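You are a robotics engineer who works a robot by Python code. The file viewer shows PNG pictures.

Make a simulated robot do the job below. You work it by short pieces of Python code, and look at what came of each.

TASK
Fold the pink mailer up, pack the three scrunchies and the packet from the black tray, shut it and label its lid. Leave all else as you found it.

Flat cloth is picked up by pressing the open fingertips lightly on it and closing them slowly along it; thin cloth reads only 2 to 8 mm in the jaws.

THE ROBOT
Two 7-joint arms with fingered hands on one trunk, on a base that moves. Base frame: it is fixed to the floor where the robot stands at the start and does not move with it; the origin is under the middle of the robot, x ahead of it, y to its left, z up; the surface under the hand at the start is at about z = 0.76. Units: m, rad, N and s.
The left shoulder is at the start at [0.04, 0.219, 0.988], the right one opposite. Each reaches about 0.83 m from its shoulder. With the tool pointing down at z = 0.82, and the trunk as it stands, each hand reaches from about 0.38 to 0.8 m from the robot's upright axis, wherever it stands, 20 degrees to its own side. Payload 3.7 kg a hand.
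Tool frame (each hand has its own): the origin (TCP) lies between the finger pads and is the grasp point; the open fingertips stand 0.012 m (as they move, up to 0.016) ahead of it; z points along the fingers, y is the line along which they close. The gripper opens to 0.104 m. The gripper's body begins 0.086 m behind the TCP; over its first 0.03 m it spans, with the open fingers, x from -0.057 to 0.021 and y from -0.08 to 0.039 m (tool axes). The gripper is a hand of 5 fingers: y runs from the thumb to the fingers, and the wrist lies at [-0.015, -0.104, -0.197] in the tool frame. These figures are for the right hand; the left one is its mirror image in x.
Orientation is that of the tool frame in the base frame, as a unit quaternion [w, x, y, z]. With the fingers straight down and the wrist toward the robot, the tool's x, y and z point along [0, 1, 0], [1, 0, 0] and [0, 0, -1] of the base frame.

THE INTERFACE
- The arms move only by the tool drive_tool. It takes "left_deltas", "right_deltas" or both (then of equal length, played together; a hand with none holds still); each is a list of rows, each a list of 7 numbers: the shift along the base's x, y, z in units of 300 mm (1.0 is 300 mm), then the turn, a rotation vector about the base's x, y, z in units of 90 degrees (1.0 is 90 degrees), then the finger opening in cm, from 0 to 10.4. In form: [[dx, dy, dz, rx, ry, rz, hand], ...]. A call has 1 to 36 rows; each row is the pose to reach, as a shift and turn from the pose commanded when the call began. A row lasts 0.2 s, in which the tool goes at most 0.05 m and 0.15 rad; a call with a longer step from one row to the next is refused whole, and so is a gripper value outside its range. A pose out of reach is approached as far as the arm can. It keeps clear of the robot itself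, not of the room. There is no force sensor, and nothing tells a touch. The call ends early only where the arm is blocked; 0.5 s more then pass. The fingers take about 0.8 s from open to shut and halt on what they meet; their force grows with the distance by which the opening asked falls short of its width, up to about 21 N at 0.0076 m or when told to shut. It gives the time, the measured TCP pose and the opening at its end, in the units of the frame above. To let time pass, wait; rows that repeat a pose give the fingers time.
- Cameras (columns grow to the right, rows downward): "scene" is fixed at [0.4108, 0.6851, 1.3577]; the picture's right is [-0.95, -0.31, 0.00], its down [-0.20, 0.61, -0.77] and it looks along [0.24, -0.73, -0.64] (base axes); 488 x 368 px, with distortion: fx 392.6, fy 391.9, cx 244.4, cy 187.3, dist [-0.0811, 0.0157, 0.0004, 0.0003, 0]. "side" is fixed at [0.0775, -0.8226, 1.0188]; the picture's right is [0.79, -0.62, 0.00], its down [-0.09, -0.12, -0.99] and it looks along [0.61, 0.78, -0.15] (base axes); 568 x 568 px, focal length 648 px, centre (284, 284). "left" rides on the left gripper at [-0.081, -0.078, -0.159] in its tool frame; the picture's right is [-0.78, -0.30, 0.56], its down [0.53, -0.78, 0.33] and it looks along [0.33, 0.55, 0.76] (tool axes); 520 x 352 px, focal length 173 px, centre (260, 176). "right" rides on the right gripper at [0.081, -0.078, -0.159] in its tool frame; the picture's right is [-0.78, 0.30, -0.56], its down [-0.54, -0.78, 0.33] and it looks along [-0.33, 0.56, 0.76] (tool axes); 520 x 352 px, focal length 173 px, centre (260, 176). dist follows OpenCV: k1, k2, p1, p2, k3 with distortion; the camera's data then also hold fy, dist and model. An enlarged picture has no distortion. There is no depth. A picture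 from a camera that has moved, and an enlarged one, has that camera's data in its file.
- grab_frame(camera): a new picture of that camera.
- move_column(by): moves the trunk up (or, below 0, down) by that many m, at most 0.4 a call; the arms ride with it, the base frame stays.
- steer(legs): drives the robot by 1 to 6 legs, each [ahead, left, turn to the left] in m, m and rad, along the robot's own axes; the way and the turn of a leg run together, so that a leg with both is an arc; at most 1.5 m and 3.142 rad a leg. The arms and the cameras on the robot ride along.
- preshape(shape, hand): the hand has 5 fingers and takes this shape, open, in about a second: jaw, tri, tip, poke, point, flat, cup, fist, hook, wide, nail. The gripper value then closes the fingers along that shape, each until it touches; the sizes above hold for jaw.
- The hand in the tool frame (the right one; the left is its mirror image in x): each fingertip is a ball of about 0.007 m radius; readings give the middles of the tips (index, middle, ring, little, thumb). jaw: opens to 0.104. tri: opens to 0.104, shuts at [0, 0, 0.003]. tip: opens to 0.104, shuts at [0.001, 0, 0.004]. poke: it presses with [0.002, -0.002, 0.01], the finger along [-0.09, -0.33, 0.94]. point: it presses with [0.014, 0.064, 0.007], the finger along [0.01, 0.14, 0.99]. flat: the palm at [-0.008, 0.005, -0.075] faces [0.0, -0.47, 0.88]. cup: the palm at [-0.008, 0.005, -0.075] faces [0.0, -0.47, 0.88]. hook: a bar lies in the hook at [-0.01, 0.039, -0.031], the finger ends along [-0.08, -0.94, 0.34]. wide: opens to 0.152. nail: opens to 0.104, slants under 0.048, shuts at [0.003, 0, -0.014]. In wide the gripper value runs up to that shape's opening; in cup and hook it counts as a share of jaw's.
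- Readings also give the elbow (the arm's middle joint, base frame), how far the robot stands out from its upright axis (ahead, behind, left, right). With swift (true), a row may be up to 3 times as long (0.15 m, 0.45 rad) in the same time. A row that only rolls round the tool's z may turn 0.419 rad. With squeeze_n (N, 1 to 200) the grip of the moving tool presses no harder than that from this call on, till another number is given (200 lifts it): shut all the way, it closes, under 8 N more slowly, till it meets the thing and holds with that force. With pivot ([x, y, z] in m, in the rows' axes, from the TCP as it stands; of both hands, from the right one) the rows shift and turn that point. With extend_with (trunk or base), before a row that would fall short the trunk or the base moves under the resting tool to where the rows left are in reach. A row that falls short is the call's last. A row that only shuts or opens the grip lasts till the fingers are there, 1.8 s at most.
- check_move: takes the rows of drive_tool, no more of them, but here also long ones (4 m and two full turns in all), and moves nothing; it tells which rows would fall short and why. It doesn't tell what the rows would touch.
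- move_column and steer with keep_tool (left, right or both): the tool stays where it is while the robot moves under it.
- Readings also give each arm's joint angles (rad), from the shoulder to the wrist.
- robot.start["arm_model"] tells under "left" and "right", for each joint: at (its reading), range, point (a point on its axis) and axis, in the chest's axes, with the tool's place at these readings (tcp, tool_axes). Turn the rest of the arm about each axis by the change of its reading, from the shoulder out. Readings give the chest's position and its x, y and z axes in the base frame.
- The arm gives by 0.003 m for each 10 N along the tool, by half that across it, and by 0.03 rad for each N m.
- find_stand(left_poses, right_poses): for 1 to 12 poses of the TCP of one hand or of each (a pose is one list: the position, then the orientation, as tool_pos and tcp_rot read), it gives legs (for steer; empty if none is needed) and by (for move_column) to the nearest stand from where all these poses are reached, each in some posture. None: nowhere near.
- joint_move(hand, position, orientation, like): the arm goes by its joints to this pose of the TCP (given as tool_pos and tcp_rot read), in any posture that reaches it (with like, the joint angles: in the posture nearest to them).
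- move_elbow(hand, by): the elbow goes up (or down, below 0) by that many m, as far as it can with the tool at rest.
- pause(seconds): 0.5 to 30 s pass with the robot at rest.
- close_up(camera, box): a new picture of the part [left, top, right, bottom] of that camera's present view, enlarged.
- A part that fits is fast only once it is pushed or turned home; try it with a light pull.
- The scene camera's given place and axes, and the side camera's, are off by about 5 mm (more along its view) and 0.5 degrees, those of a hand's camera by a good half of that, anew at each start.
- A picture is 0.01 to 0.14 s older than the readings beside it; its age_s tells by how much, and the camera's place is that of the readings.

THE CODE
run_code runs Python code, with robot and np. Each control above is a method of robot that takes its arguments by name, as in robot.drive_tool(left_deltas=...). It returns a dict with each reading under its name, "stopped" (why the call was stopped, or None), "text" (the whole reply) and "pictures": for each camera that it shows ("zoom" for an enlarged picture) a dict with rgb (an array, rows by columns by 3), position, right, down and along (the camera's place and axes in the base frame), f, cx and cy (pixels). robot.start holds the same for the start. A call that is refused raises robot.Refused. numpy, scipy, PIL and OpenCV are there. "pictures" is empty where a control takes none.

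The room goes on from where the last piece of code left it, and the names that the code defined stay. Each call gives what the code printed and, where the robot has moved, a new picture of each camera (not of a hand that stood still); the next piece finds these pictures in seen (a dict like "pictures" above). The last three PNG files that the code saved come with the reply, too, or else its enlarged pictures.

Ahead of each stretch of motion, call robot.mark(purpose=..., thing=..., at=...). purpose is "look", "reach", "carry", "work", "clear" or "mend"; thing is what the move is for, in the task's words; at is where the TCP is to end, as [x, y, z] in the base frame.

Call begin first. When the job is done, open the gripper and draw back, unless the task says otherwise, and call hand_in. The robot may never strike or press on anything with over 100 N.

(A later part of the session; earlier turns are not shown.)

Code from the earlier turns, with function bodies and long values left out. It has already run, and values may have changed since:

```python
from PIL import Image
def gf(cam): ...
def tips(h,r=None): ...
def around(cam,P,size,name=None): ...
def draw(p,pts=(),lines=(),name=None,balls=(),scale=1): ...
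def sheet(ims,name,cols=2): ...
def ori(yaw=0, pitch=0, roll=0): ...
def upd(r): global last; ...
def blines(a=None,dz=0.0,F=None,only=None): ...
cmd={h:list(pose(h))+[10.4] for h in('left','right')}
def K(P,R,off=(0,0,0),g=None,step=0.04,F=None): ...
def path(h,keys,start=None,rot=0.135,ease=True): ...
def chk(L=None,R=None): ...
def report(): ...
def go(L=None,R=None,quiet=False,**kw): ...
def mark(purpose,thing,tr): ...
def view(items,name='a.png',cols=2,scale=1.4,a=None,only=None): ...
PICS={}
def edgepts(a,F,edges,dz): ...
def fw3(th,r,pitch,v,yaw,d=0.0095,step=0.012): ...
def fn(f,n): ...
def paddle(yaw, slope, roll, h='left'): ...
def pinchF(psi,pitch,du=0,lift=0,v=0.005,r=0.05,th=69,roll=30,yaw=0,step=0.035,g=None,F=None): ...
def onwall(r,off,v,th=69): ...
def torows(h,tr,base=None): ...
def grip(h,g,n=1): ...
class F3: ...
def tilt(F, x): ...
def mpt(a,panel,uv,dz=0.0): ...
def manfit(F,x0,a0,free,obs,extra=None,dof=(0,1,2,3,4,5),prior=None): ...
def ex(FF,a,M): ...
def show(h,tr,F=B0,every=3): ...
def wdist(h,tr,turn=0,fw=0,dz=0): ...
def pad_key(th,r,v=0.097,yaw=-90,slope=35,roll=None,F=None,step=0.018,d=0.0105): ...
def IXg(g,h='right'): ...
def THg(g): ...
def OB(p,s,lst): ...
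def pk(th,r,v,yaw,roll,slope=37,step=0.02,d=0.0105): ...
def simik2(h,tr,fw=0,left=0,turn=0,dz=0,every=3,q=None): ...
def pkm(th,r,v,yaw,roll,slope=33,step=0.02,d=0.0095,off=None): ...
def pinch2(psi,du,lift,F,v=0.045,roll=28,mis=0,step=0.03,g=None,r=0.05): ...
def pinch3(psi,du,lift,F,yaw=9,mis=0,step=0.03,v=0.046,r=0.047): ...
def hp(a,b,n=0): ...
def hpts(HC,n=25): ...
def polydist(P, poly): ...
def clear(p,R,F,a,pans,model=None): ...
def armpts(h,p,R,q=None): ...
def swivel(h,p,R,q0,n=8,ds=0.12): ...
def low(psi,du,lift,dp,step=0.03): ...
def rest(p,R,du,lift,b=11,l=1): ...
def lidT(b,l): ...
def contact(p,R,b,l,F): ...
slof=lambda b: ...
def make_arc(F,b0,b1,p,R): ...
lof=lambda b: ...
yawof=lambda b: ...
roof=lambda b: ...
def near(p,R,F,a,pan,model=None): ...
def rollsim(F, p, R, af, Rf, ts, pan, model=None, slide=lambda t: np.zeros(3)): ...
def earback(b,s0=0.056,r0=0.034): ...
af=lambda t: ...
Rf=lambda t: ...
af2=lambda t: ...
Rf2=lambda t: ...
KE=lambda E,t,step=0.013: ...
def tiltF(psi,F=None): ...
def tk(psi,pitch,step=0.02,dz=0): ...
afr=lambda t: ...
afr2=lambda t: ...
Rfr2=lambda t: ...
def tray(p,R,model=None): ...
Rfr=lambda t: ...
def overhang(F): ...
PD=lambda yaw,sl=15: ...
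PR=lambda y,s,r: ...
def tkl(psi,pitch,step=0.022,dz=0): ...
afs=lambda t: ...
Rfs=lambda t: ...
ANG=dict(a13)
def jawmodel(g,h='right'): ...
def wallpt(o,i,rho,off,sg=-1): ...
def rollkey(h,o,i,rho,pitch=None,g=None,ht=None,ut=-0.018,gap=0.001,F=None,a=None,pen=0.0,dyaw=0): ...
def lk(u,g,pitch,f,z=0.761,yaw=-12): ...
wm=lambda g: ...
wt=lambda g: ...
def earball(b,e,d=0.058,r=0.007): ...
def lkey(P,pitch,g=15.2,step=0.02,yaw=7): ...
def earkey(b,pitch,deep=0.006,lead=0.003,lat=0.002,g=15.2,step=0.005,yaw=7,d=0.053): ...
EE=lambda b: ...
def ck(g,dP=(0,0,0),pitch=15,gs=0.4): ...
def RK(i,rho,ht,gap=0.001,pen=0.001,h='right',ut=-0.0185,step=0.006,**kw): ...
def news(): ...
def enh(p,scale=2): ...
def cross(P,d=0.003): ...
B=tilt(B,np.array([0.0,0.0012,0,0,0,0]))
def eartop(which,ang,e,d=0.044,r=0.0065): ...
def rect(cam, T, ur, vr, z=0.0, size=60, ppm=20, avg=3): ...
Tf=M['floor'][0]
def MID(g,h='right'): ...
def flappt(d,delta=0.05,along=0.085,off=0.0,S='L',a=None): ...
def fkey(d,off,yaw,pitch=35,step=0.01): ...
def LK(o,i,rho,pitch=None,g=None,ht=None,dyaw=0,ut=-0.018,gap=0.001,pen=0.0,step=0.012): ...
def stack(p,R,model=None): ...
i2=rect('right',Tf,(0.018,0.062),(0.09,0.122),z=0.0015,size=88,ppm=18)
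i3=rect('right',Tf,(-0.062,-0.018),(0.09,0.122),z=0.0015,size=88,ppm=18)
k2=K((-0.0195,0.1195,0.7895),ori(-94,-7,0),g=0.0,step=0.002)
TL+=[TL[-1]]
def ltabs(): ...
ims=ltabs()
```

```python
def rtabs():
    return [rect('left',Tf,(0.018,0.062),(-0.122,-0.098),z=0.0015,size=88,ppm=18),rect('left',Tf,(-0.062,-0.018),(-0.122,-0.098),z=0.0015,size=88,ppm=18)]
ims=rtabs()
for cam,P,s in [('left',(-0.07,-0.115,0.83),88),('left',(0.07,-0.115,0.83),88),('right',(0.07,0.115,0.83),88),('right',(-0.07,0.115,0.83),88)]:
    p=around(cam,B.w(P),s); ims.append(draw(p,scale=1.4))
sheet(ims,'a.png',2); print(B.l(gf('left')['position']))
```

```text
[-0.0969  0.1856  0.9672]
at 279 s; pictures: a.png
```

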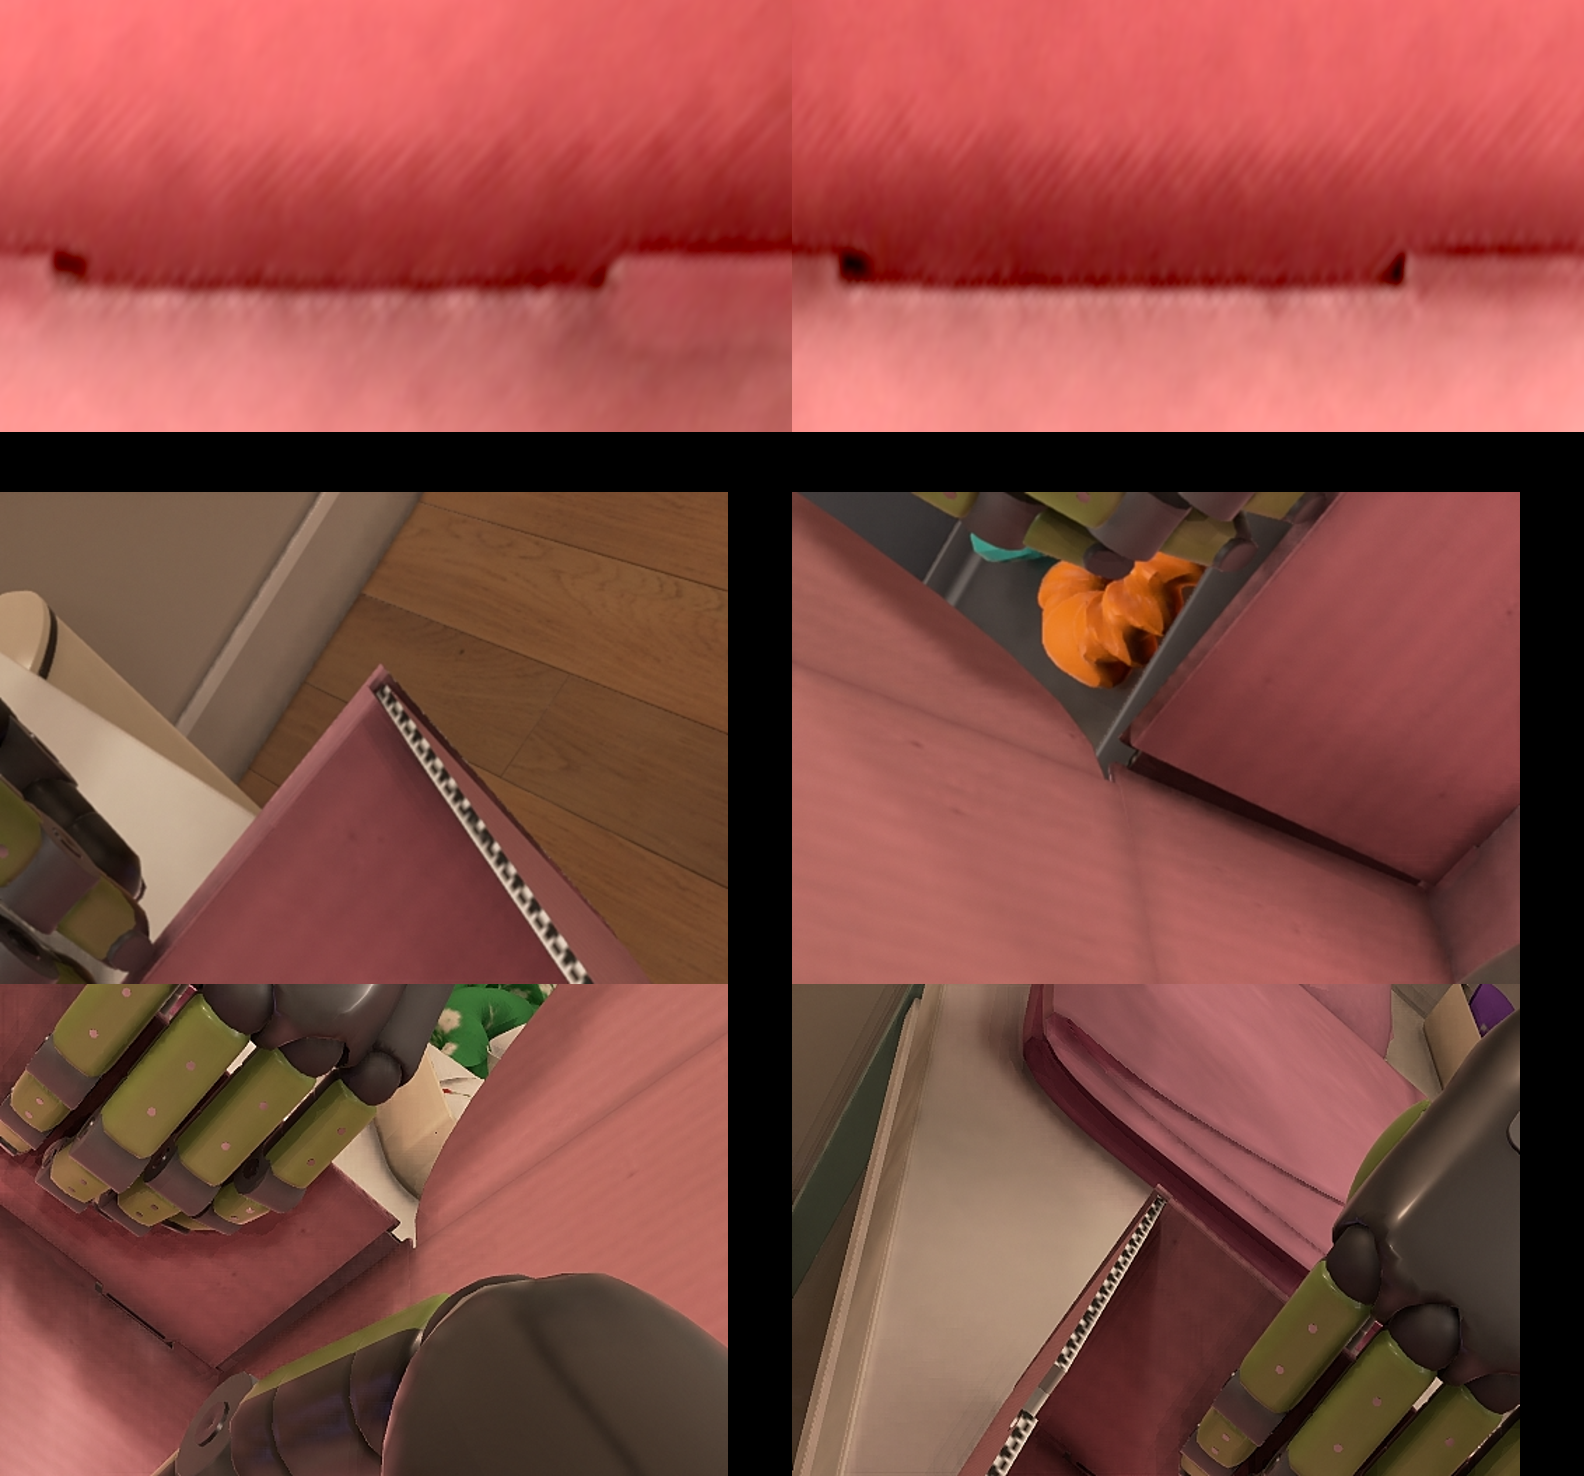

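```python
def prof(im,ppm=18):
    a=np.asarray(im).astype(float).mean(2); return a
a0=ltabs()
upd(robot.pause(seconds=3)); report(); news()
a1=ltabs()
sheet(a0+a1,'a.png',2)
for im in (a0[1],a1[1]):
    a=prof(im); print(np.round(a[90:240:4,250:550].mean(1)).astype(int))
```

```text
left tcp [-0.0193  0.1201  0.7956] err mm [0.2 0.6 6.1] rot [-0.001 -0.     0.002] w 0.0094 q [ 1.18  0.63 -1.28  1.48  1.72 -1.34 -1.09] elb [-0.25  0.35  1.  ]
right tcp [-0.0022 -0.1388  0.8429] err mm [2.3 0.9 6.9] rot [ 0.018 -0.005 -0.003] w 0.037 q [ 0.52  0.68 -0.38  1.87  1.52 -1.36 -0.74] elb [-0.2  -0.46  0.89]
[]
[ 99 101 103 100  90  76  66  69  83  95  97  84  63  41  27  22  22  28  42  64  86 103 112 112 109 106 105 105 106 106 107 108 109 111 113 114 115
 115]
[101  98  89  76  67  69  82  93  93  81  60  40  27  22  22  29  45  67  89 105 112 112 109 106 106 106 106 107 108 109 111 113 114 115 116 116 116
 117]
at 282 s; pictures: scene, side, a.png
```

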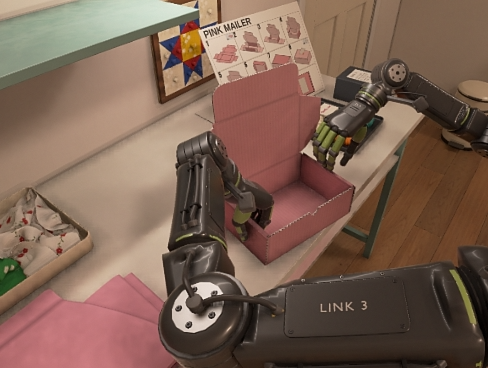

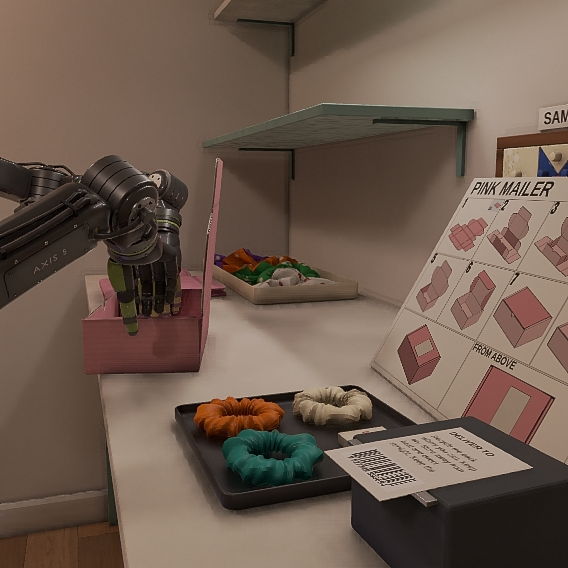

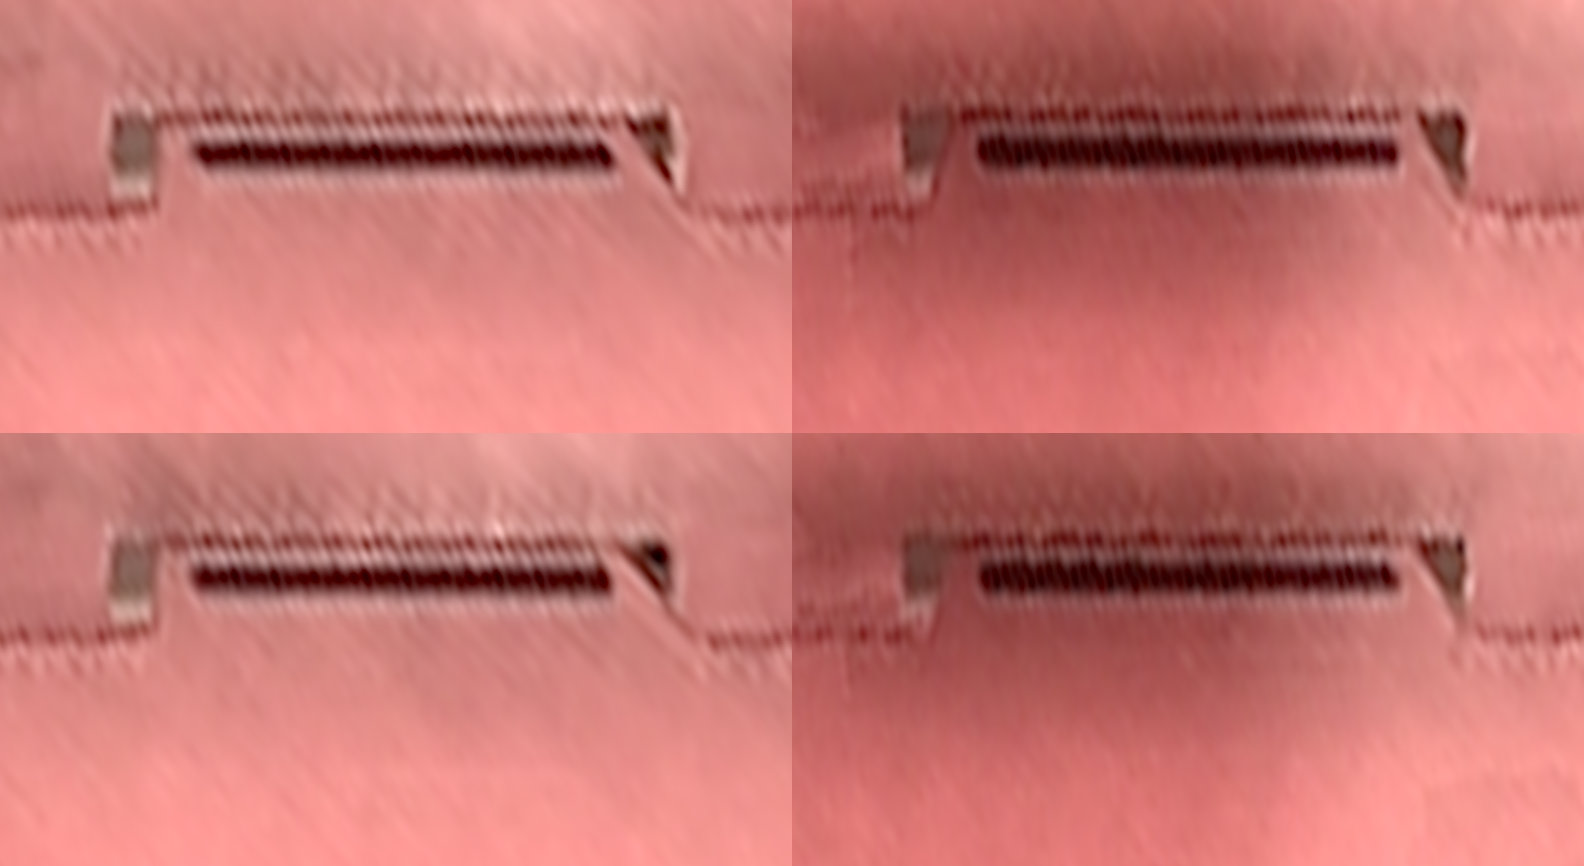

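```python
ia=rect('scene',Tf,(0.018,0.062),(-0.118,-0.102),z=0.0015,size=82,ppm=30,avg=6)
ib=rect('left',Tf,(0.018,0.062),(-0.118,-0.102),z=0.0015,size=88,ppm=30,avg=6)
p=around('side',B.w((0.07,-0.115,0.83)),95)
sheet([ia,ib,draw(p,scale=1.4).crop((0,200,795,680))],'a.png',1)
for cam in('scene','left'):
    c=B.l(gf(cam)['position']); print(cam,(c[1]+0.111)/(c[2]-0.763))
```

```text
scene 0.9428740640930204
left 1.4534655743194127
at 282 s; pictures: a.png
```

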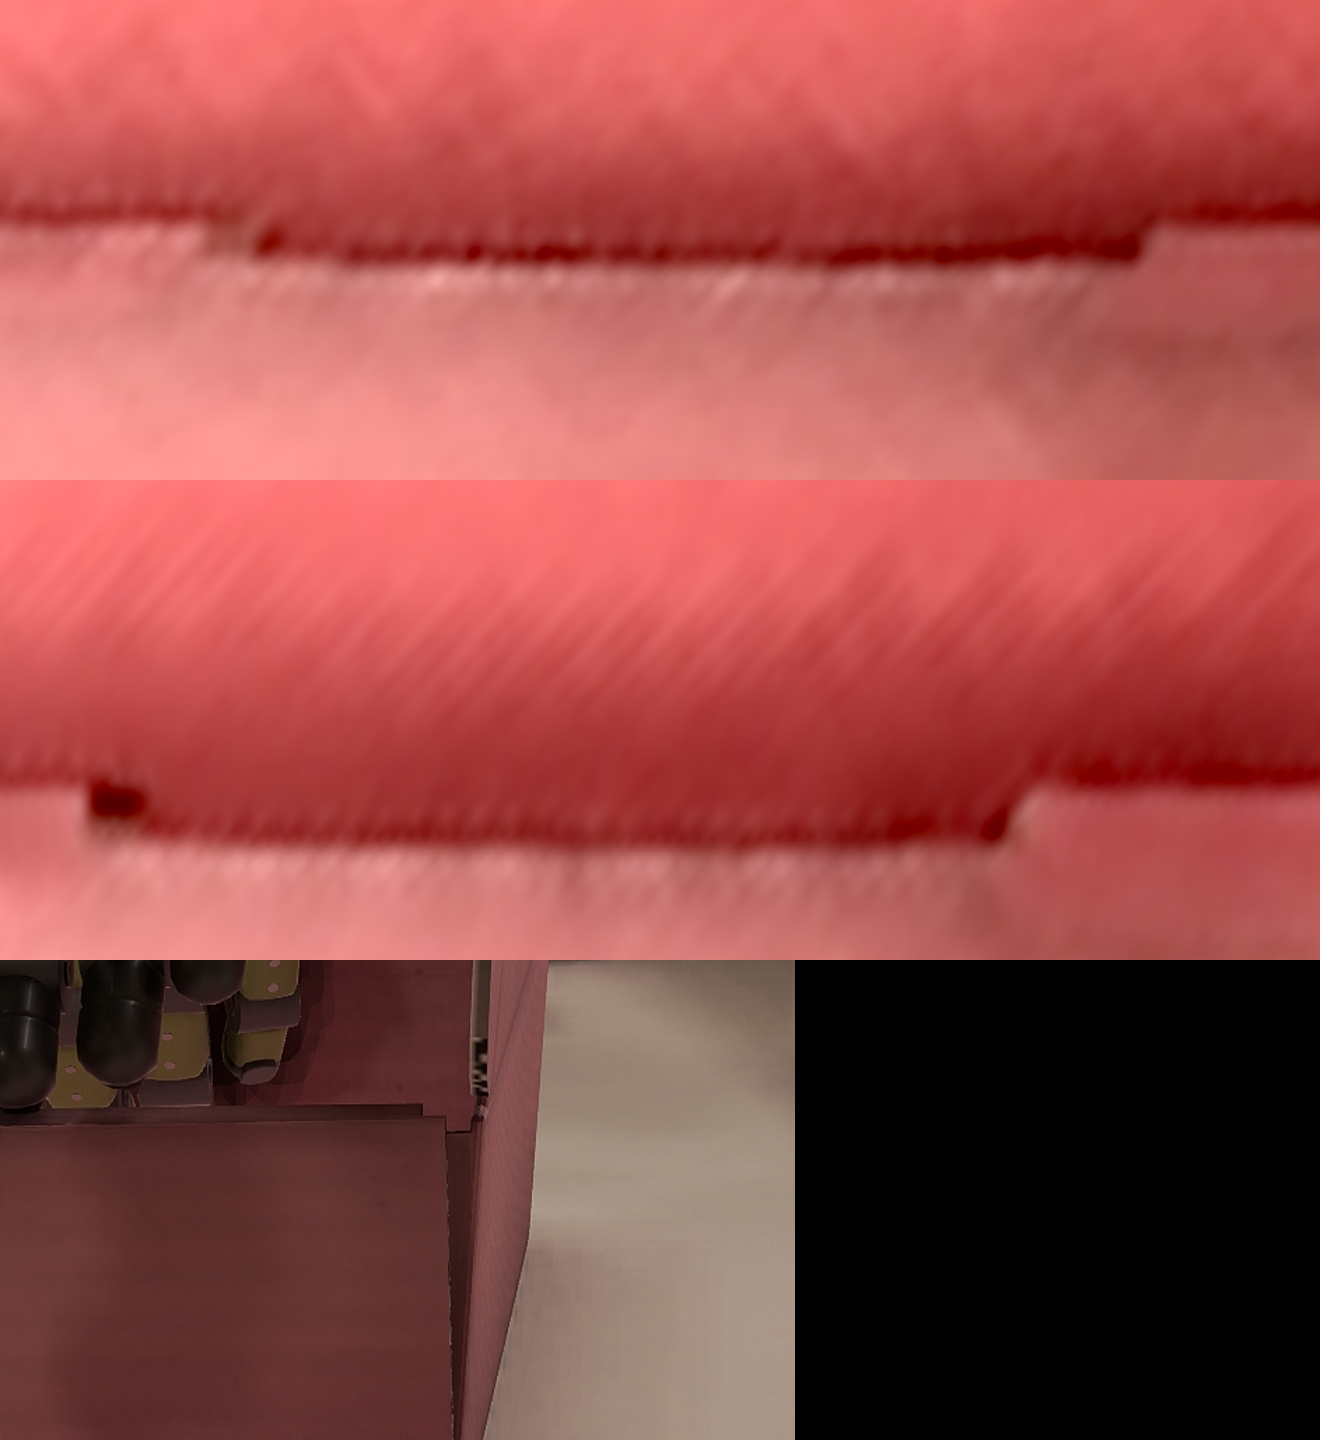

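```python
k2=K((-0.0195,0.1195,0.7935),ori(-94,-7,0),g=1.7,step=0.003); k2['gs']=0.5
TL=path('left',[k2],rot=0.05,ease=False); print(len(TL))
mark('work','left inner wall of the pink mailer (check that it holds)',TL)
go(L=TL); news(); print(B.l(tips('left')))
ims=ltabs()
for cam,P,s in [('right',(0,0.115,0.79),110),('scene',(-0.03,0.118,0.81),90)]:
    p=around(cam,B.w(P),s); ims.append(draw(p,scale=1.4))
sheet(ims,'a.png',2)
```

```text
4
  >> left joints allow a turn about the tool's z of: [2.094, -3.491]
left tcp [-0.0207  0.1185  0.7952] err mm [-1.2 -1.   1.7] rot [ 0.003  0.001 -0.002] w 0.0175 q [ 1.18  0.63 -1.28  1.48  1.71 -1.34 -1.09] elb [-0.25  0.35  1.  ]
right tcp [-0.0025 -0.1385  0.8426] err mm [2.  1.2 6.6] rot [ 0.02  -0.007 -0.001] w 0.0379 q [ 0.52  0.68 -0.38  1.87  1.52 -1.36 -0.74] elb [-0.2  -0.46  0.89]
[]
[[-0.0257  0.1086  0.7916]
 [-0.0113  0.1065  0.7915]
 [ 0.0054  0.1045  0.7945]
 [ 0.0213  0.0996  0.8061]
 [-0.0209  0.1333  0.7952]]
at 284 s; pictures: scene, left, side, a.png
```

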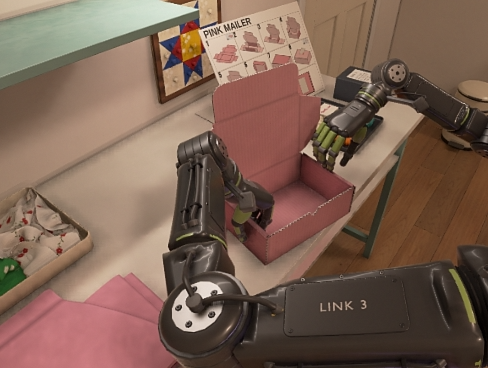

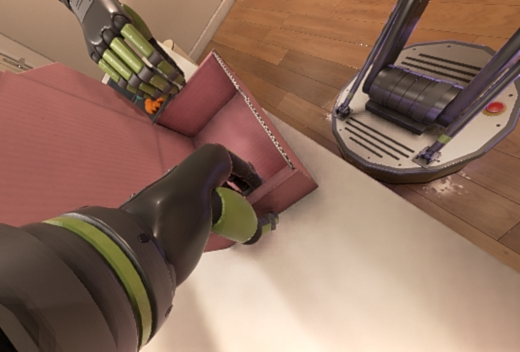

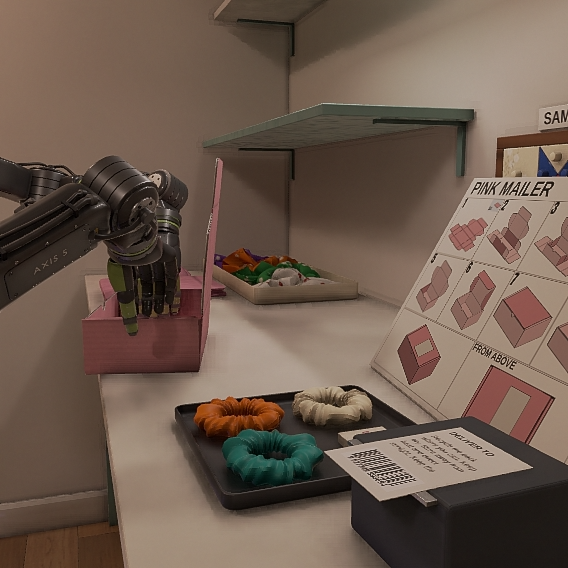

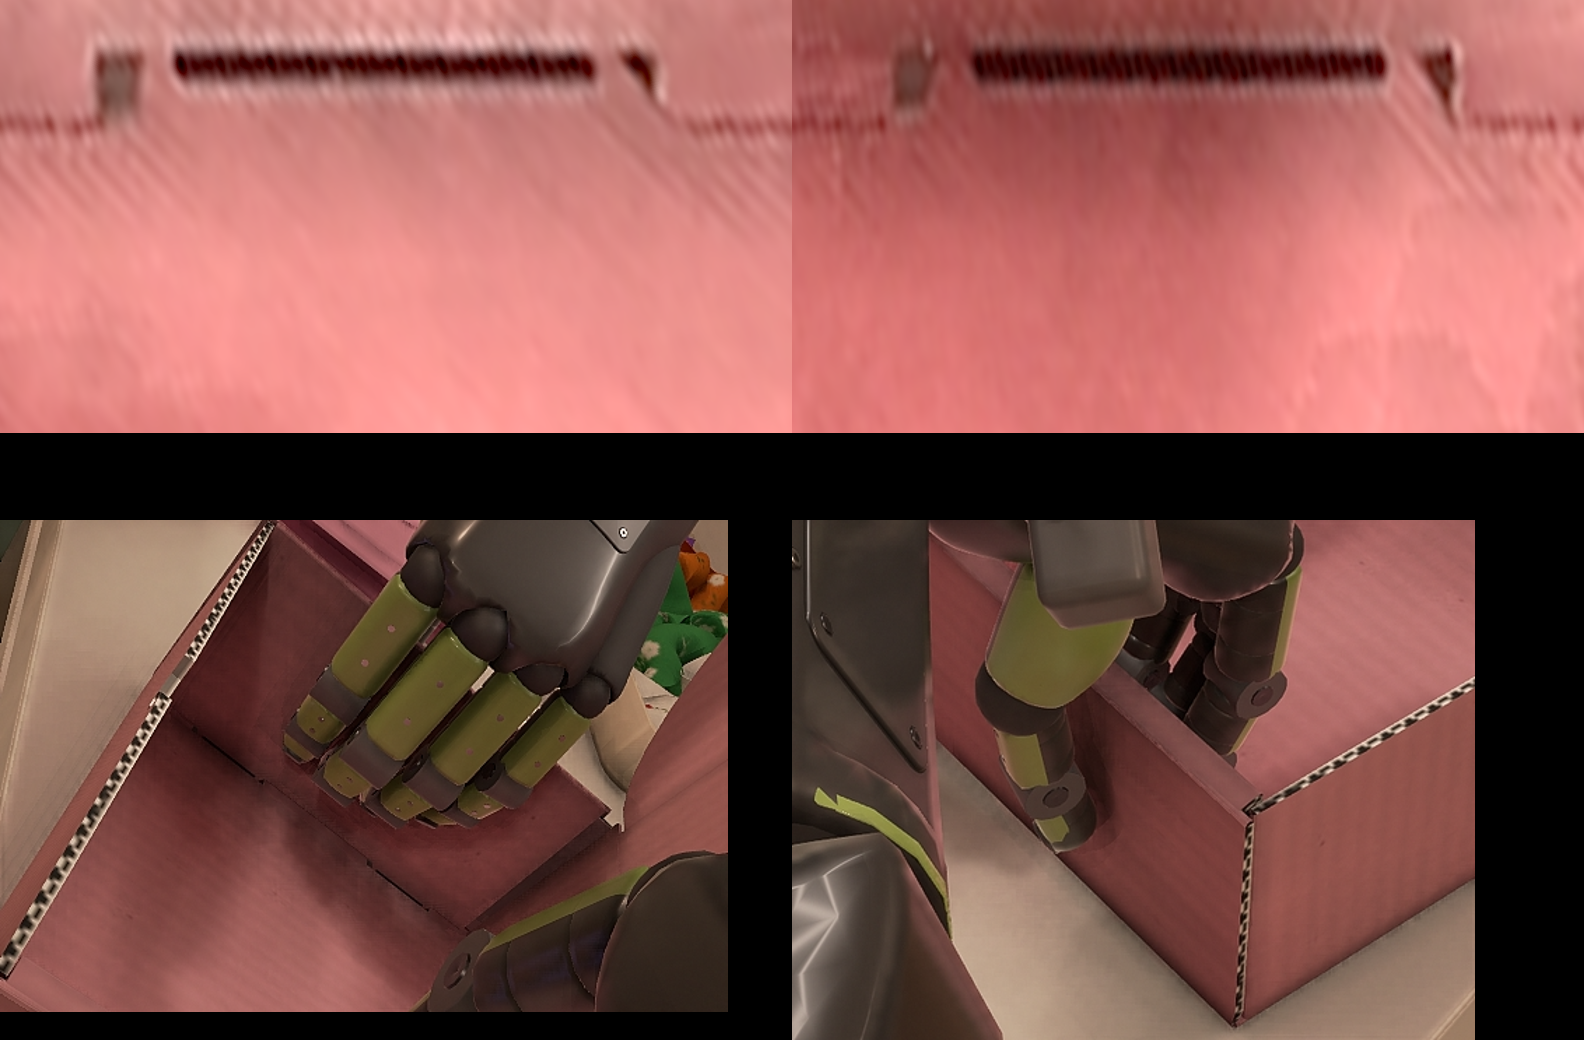

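```python
k2=K((-0.0195,0.1185,0.7975),ori(-94,-4,0),g=3.0,step=0.003); k2['gs']=0.7
TL=path('left',[k2],rot=0.05,ease=False); print(len(TL))
mark('clear','left inner wall of the pink mailer',TL)
go(L=TL); news(); print(B.l(tips('left')))
ims=ltabs()
for cam,P,s in [('right',(0,0.115,0.79),110),('scene',(-0.03,0.118,0.81),90)]:
    p=around(cam,B.w(P),s); ims.append(draw(p,lines=blines(ANG,only=['oL']),scale=1.4))
sheet(ims,'a.png',2)
```

```text
2
  >> left joints allow a turn about the tool's z of: [2.094, -3.665]
left tcp [-0.0197  0.119   0.7998] err mm [-0.2  0.5  2.3] rot [ 0.003 -0.004 -0.003] w 0.0311 q [ 1.17  0.64 -1.25  1.48  1.75 -1.34 -1.12] elb [-0.26  0.35  1.  ]
right tcp [-0.0022 -0.1389  0.8431] err mm [2.3 0.8 7.1] rot [ 0.021 -0.008 -0.001] w 0.0376 q [ 0.52  0.68 -0.38  1.87  1.52 -1.36 -0.74] elb [-0.2  -0.46  0.89]
[]
[[-0.027   0.0976  0.7944]
 [-0.0118  0.0973  0.7957]
 [ 0.0051  0.0938  0.7987]
 [ 0.0209  0.0914  0.8103]
 [-0.018   0.1424  0.7983]]
at 285 s; pictures: scene, left, side, a.png
```

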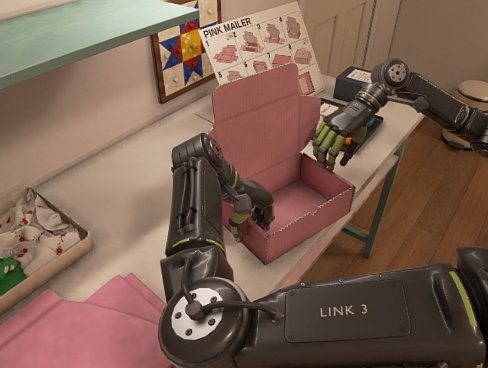

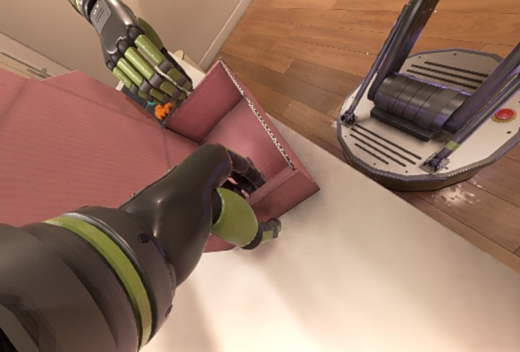

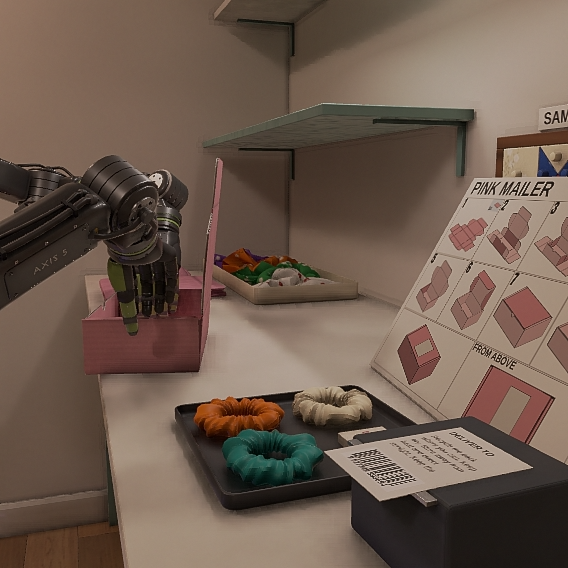

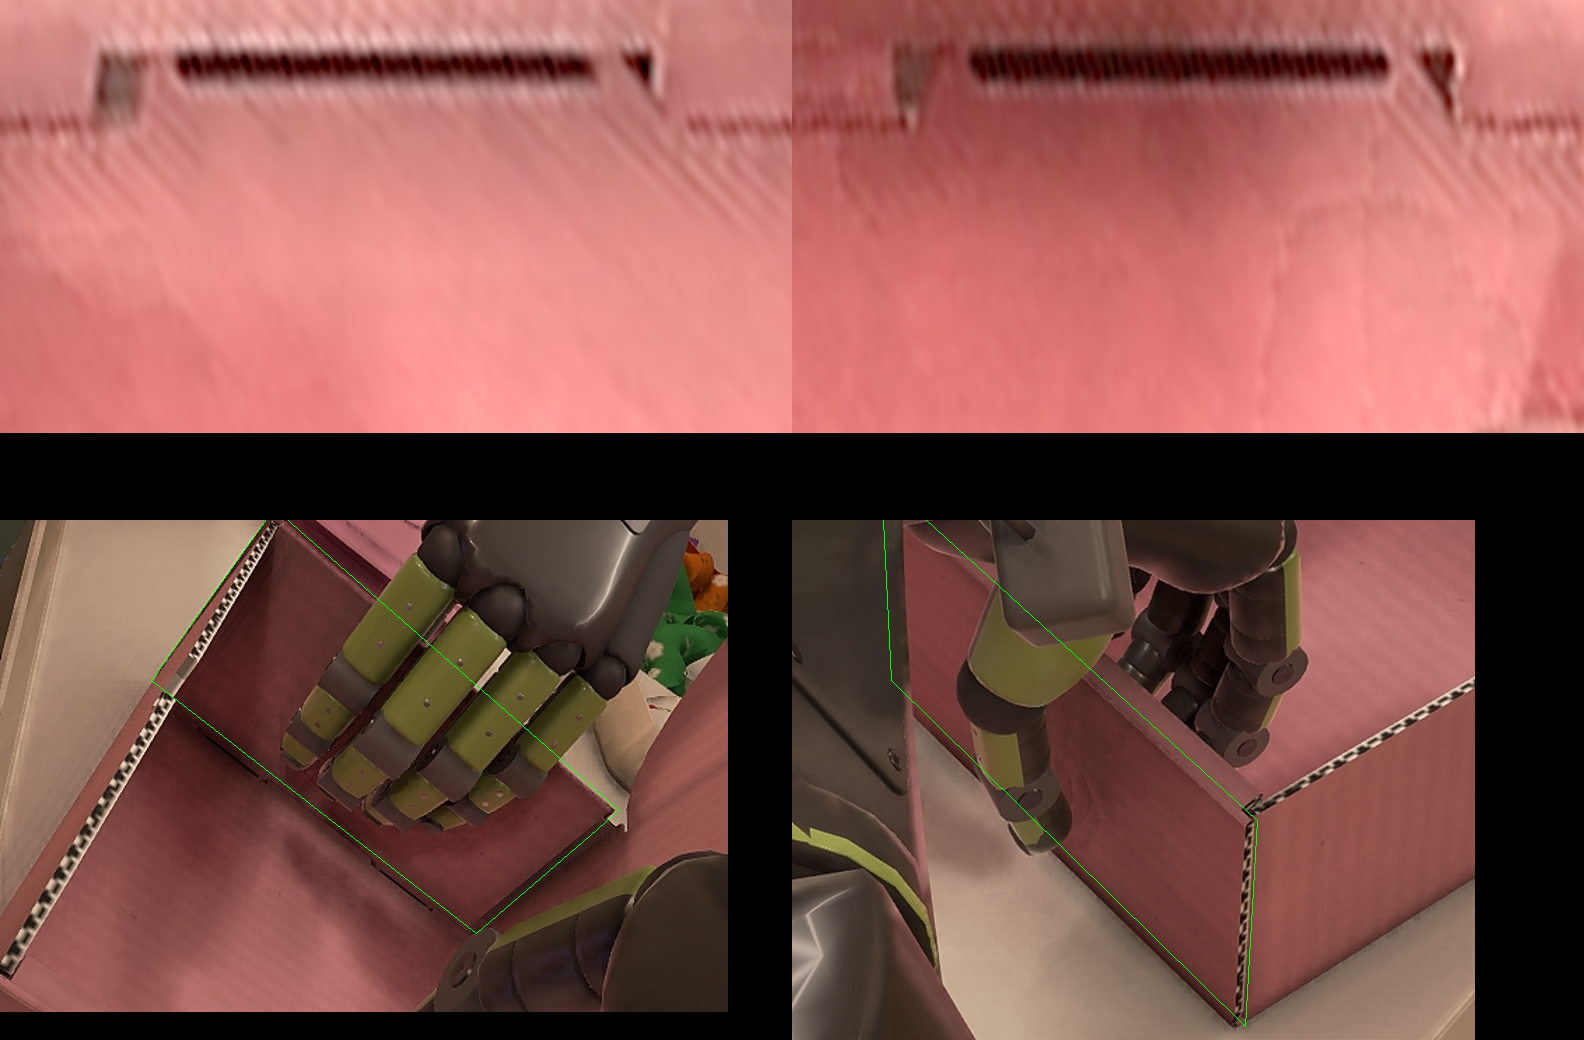

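```python
import inspect
print(cmd)
ims=[draw(gf(c),lines=blines(ANG),scale=1.5) for c in ['scene','left','right']]+[draw(gf('side'),lines=blines(ANG),scale=1.0)]
sheet(ims,'a.png')
```

```text
{'left': [array([0.564 , 0.18  , 0.7975]), array([[ 0.7853, -0.6176,  0.0432],
       [-0.6191, -0.7834,  0.0548],
       [ 0.    , -0.0698, -0.9976]]), 3.0], 'right': [array([ 0.4311, -0.0419,  0.836 ]), array([[-0.8266,  0.5461,  0.1361],
       [ 0.5628,  0.8021,  0.2   ],
       [ 0.    ,  0.2419, -0.9703]]), 3.6]}
at 285 s; pictures: a.png
```

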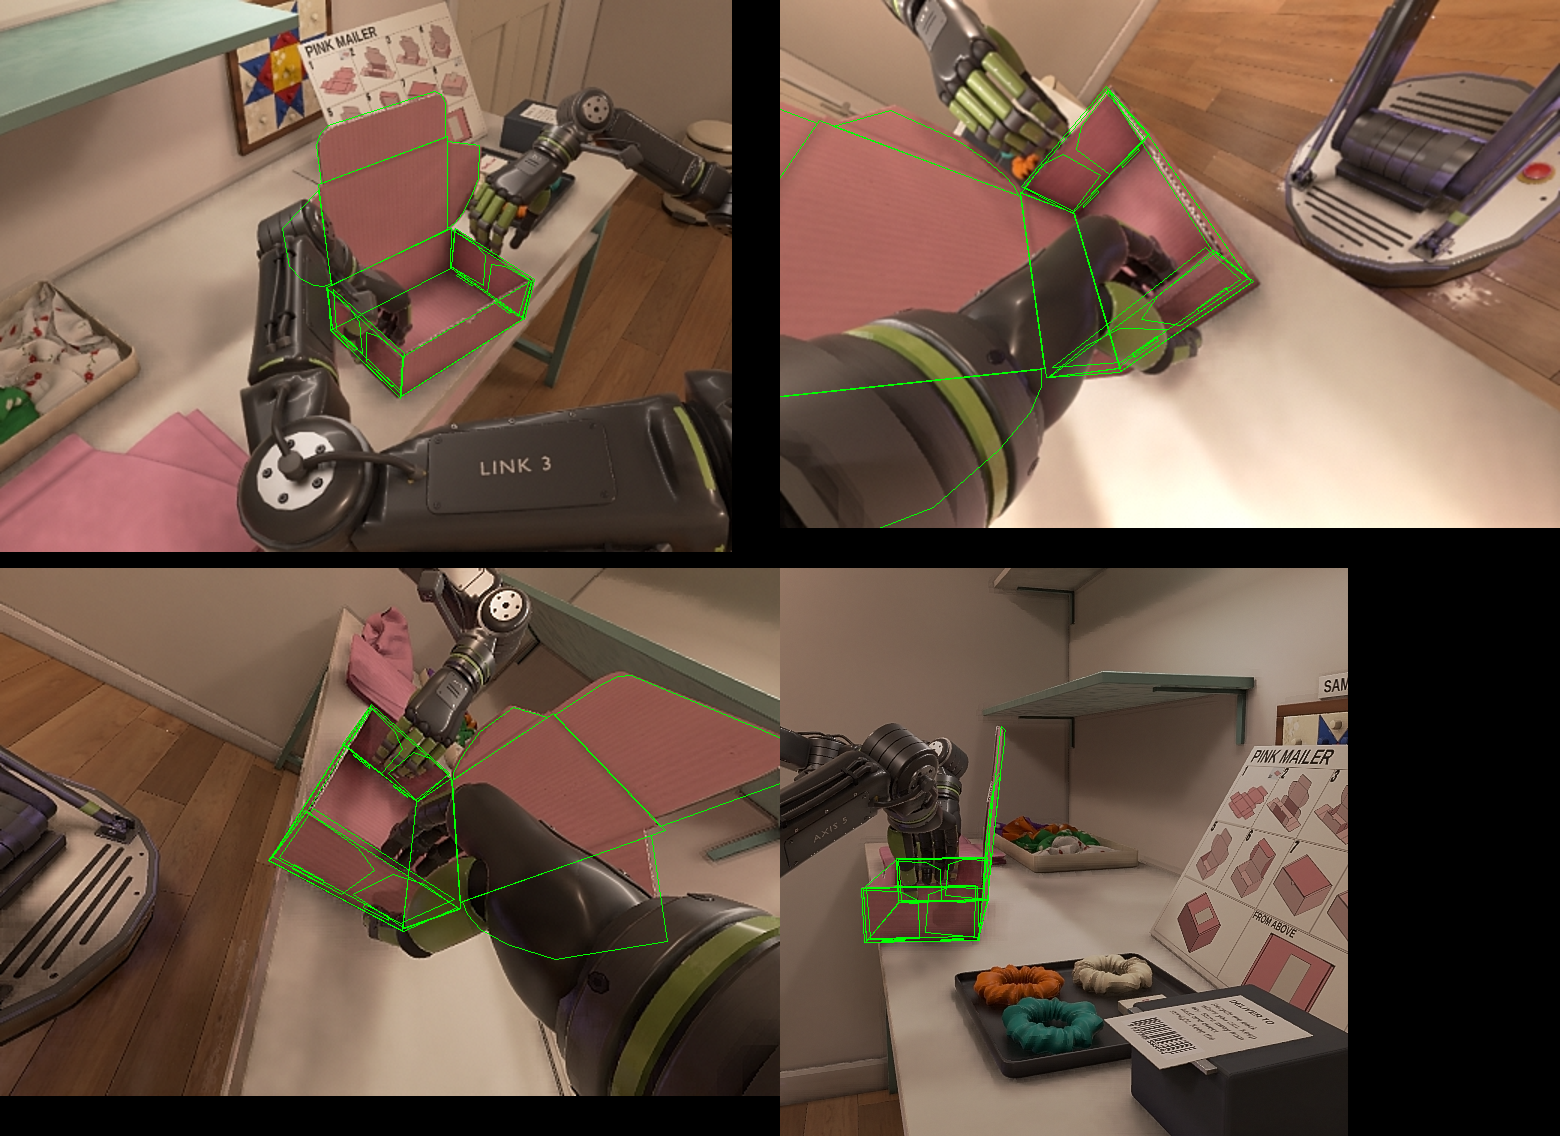

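```python
g=3.6
Rl=ori(-90,14,0)
k1=K((-0.018,0.119,0.838),ori(-93,2,0),g=3.4)
k2=K((-0.008,0.104,0.857),ori(-91,11,0),MID(g,'left'),g=g)
k3=K((-0.002,0.1160,0.855),Rl,MID(g,'left'),g=g,step=0.02)
L=path('left',[k1,k2,k3])
a=dict(ANG)
for p,R,gg in L: print(np.round(B.l(p),4),gg,clear(p,R,B,a,['oL','iL','l','dL','b','f'],jawmodel(gg,'left')))
chk(L=L)
```

```text
[-0.0181  0.1189  0.8368] 3.3791062841170554 {'oL': (14.7, 'th'), 'iL': (9.3, 'ix'), 'l': (54.0, 'lit2'), 'dL': (50.4, 'wrist'), 'b': (55.2, 'lit'), 'f': (40.4, 'ix2'), 'table': (65.5, 'th')}
[-0.0124  0.126   0.8544] 3.5522665577423074 {'oL': (16.9, 'ix'), 'iL': (12.8, 'mid'), 'l': (50.1, 'lit2'), 'dL': (46.1, 'palm'), 'b': (58.1, 'lit'), 'f': (51.1, 'ix'), 'table': (80.0, 'th')}
[-0.0045  0.1412  0.8525] 3.6 {'oL': (9.4, 'mid'), 'iL': (9.2, 'mid'), 'l': (42.2, 'lit2'), 'dL': (35.4, 'palm'), 'b': (51.4, 'lit'), 'f': (59.4, 'ix'), 'table': (75.8, 'th')}
3 rows; every row is in reach
left fingertips at the last pose, as now bent (base frame): [[0.57, 0.175, 0.855], [0.584, 0.166, 0.856], [0.598, 0.156, 0.859], [0.611, 0.149, 0.871], [0.6, 0.208, 0.845]]
at 285 s; pictures: scene, side
```

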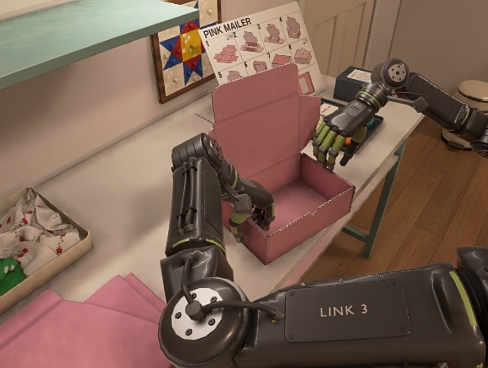

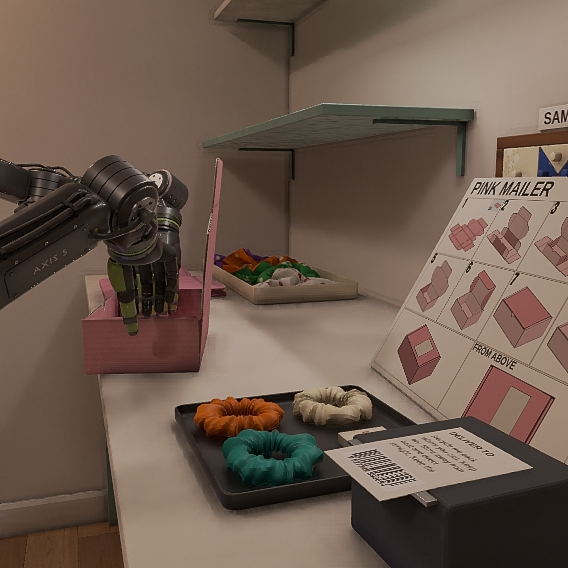

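```python
k1['step']=0.03
L=path('left',[k1,k2,k3])
mark('reach','left wall of the pink mailer',L)
go(L=L)
print(np.round(B.l(tips('left')),4))
view([('scene',(0,0.1145,0.84),90),('right',(0,0.1145,0.84),110)],a=ANG,only=['oL','iL','f','b'])
```

```text
>> left joints allow a turn about the tool's z of: [1.92, -3.84]
left tcp [-0.0061  0.1419  0.8546] err mm [-1.6  0.7  2.1] rot [-0.003 -0.003 -0.006] w 0.0364 q [ 1.13  0.71 -1.08  1.33  2.05 -1.39 -1.29] elb [-0.27  0.37  1.  ]
right tcp [-0.0023 -0.1395  0.844 ] err mm [2.2 0.1 8. ] rot [ 0.018 -0.005 -0.003] w 0.0388 q [ 0.52  0.68 -0.38  1.87  1.52 -1.36 -0.74] elb [-0.2  -0.46  0.89]
[[-0.0128  0.1166  0.8582]
 [ 0.005   0.1162  0.858 ]
 [ 0.0217  0.1172  0.8608]
 [ 0.0355  0.1188  0.873 ]
 [-0.0062  0.1651  0.8461]]
at 286 s; pictures: scene, left, side, a.png
```

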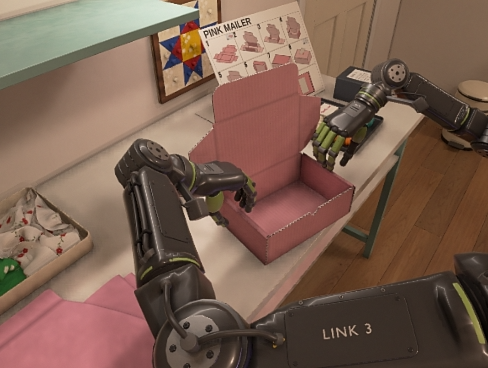

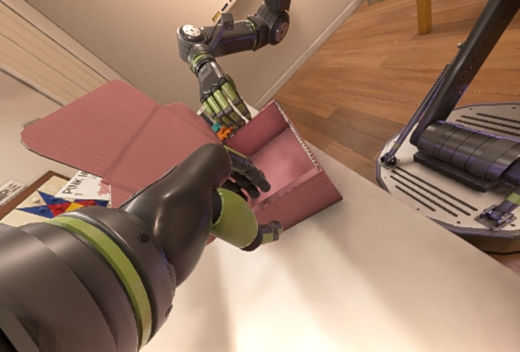

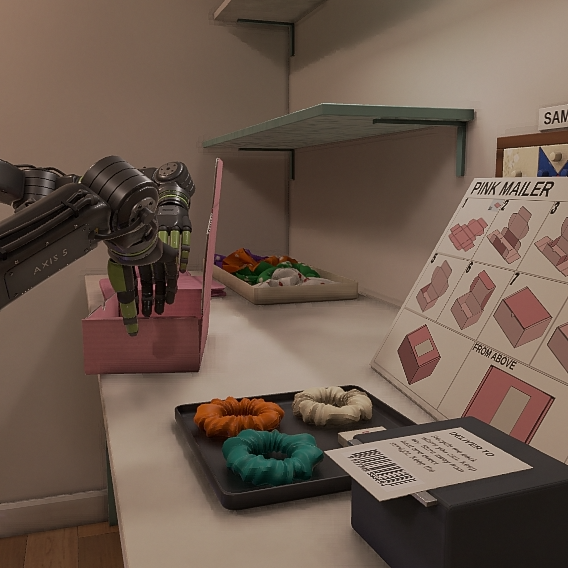

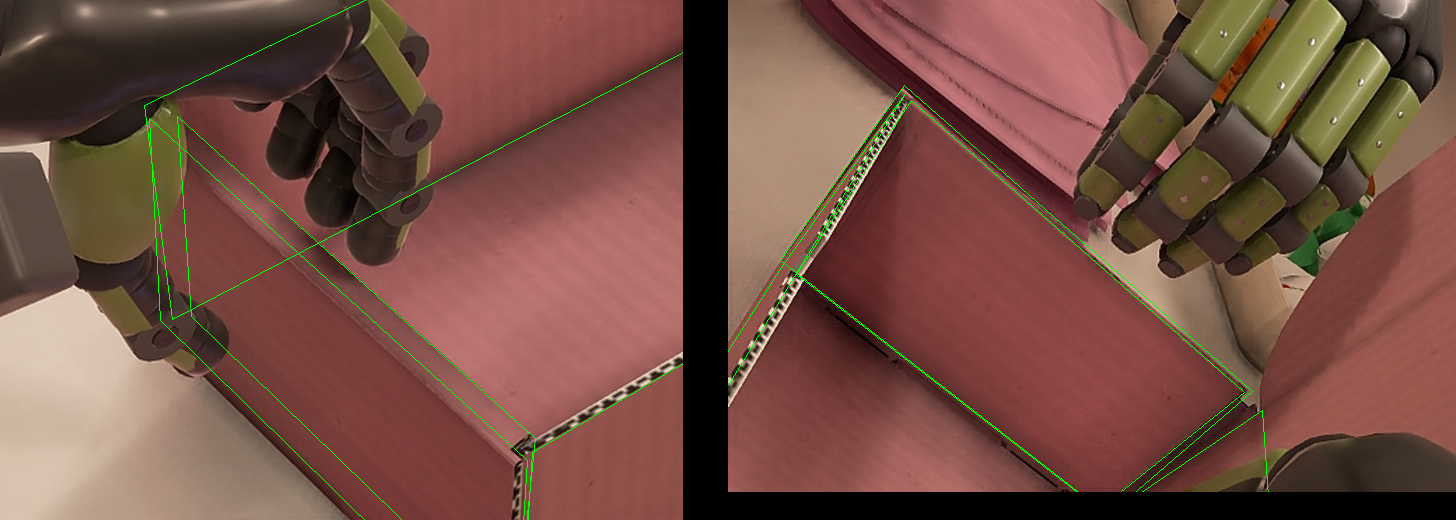

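```python
items=[('scene',(-0.076,0.118,0.80),80),('scene',(-0.076,-0.118,0.80),80),('scene',(0.076,-0.118,0.82),80),('left',(0.0,0.118,0.82),150),('side',(0,-0.12,0.80),170),('right',(0.076,0.118,0.82),60)]
view(items,a=ANG,only=['oL','iL','f','b','oR','iR','floor'],cols=2)
print([ (PICS[i]['rgb'].shape) for i in range(6)])
```

```text
[(372, 488, 3), (372, 488, 3), (372, 488, 3), (352, 520, 3), (568, 568, 3), (352, 520, 3)]
at 286 s; pictures: none, as the robot has not moved
```

View a.png

```text
The path a.png is not an absolute path, it should start with `/`. Maybe you meant /a.png?
```

```python
import os
print(os.getcwd(), Image.open('a.png').size)
sheet([draw(PICS[i],lines=blines(ANG,only=['oL','iL','f','b','oR','iR','floor']),scale=1.4) for i in range(4)],'b.png')
sheet([draw(PICS[i],lines=blines(ANG,only=['oL','iL','f','b','oR','iR','floor']),scale=1.4) for i in (4,5)],'c.png')
```

```text
/workdir/runs/start0 (1590, 2385)
at 286 s; pictures: b.png, c.png
```

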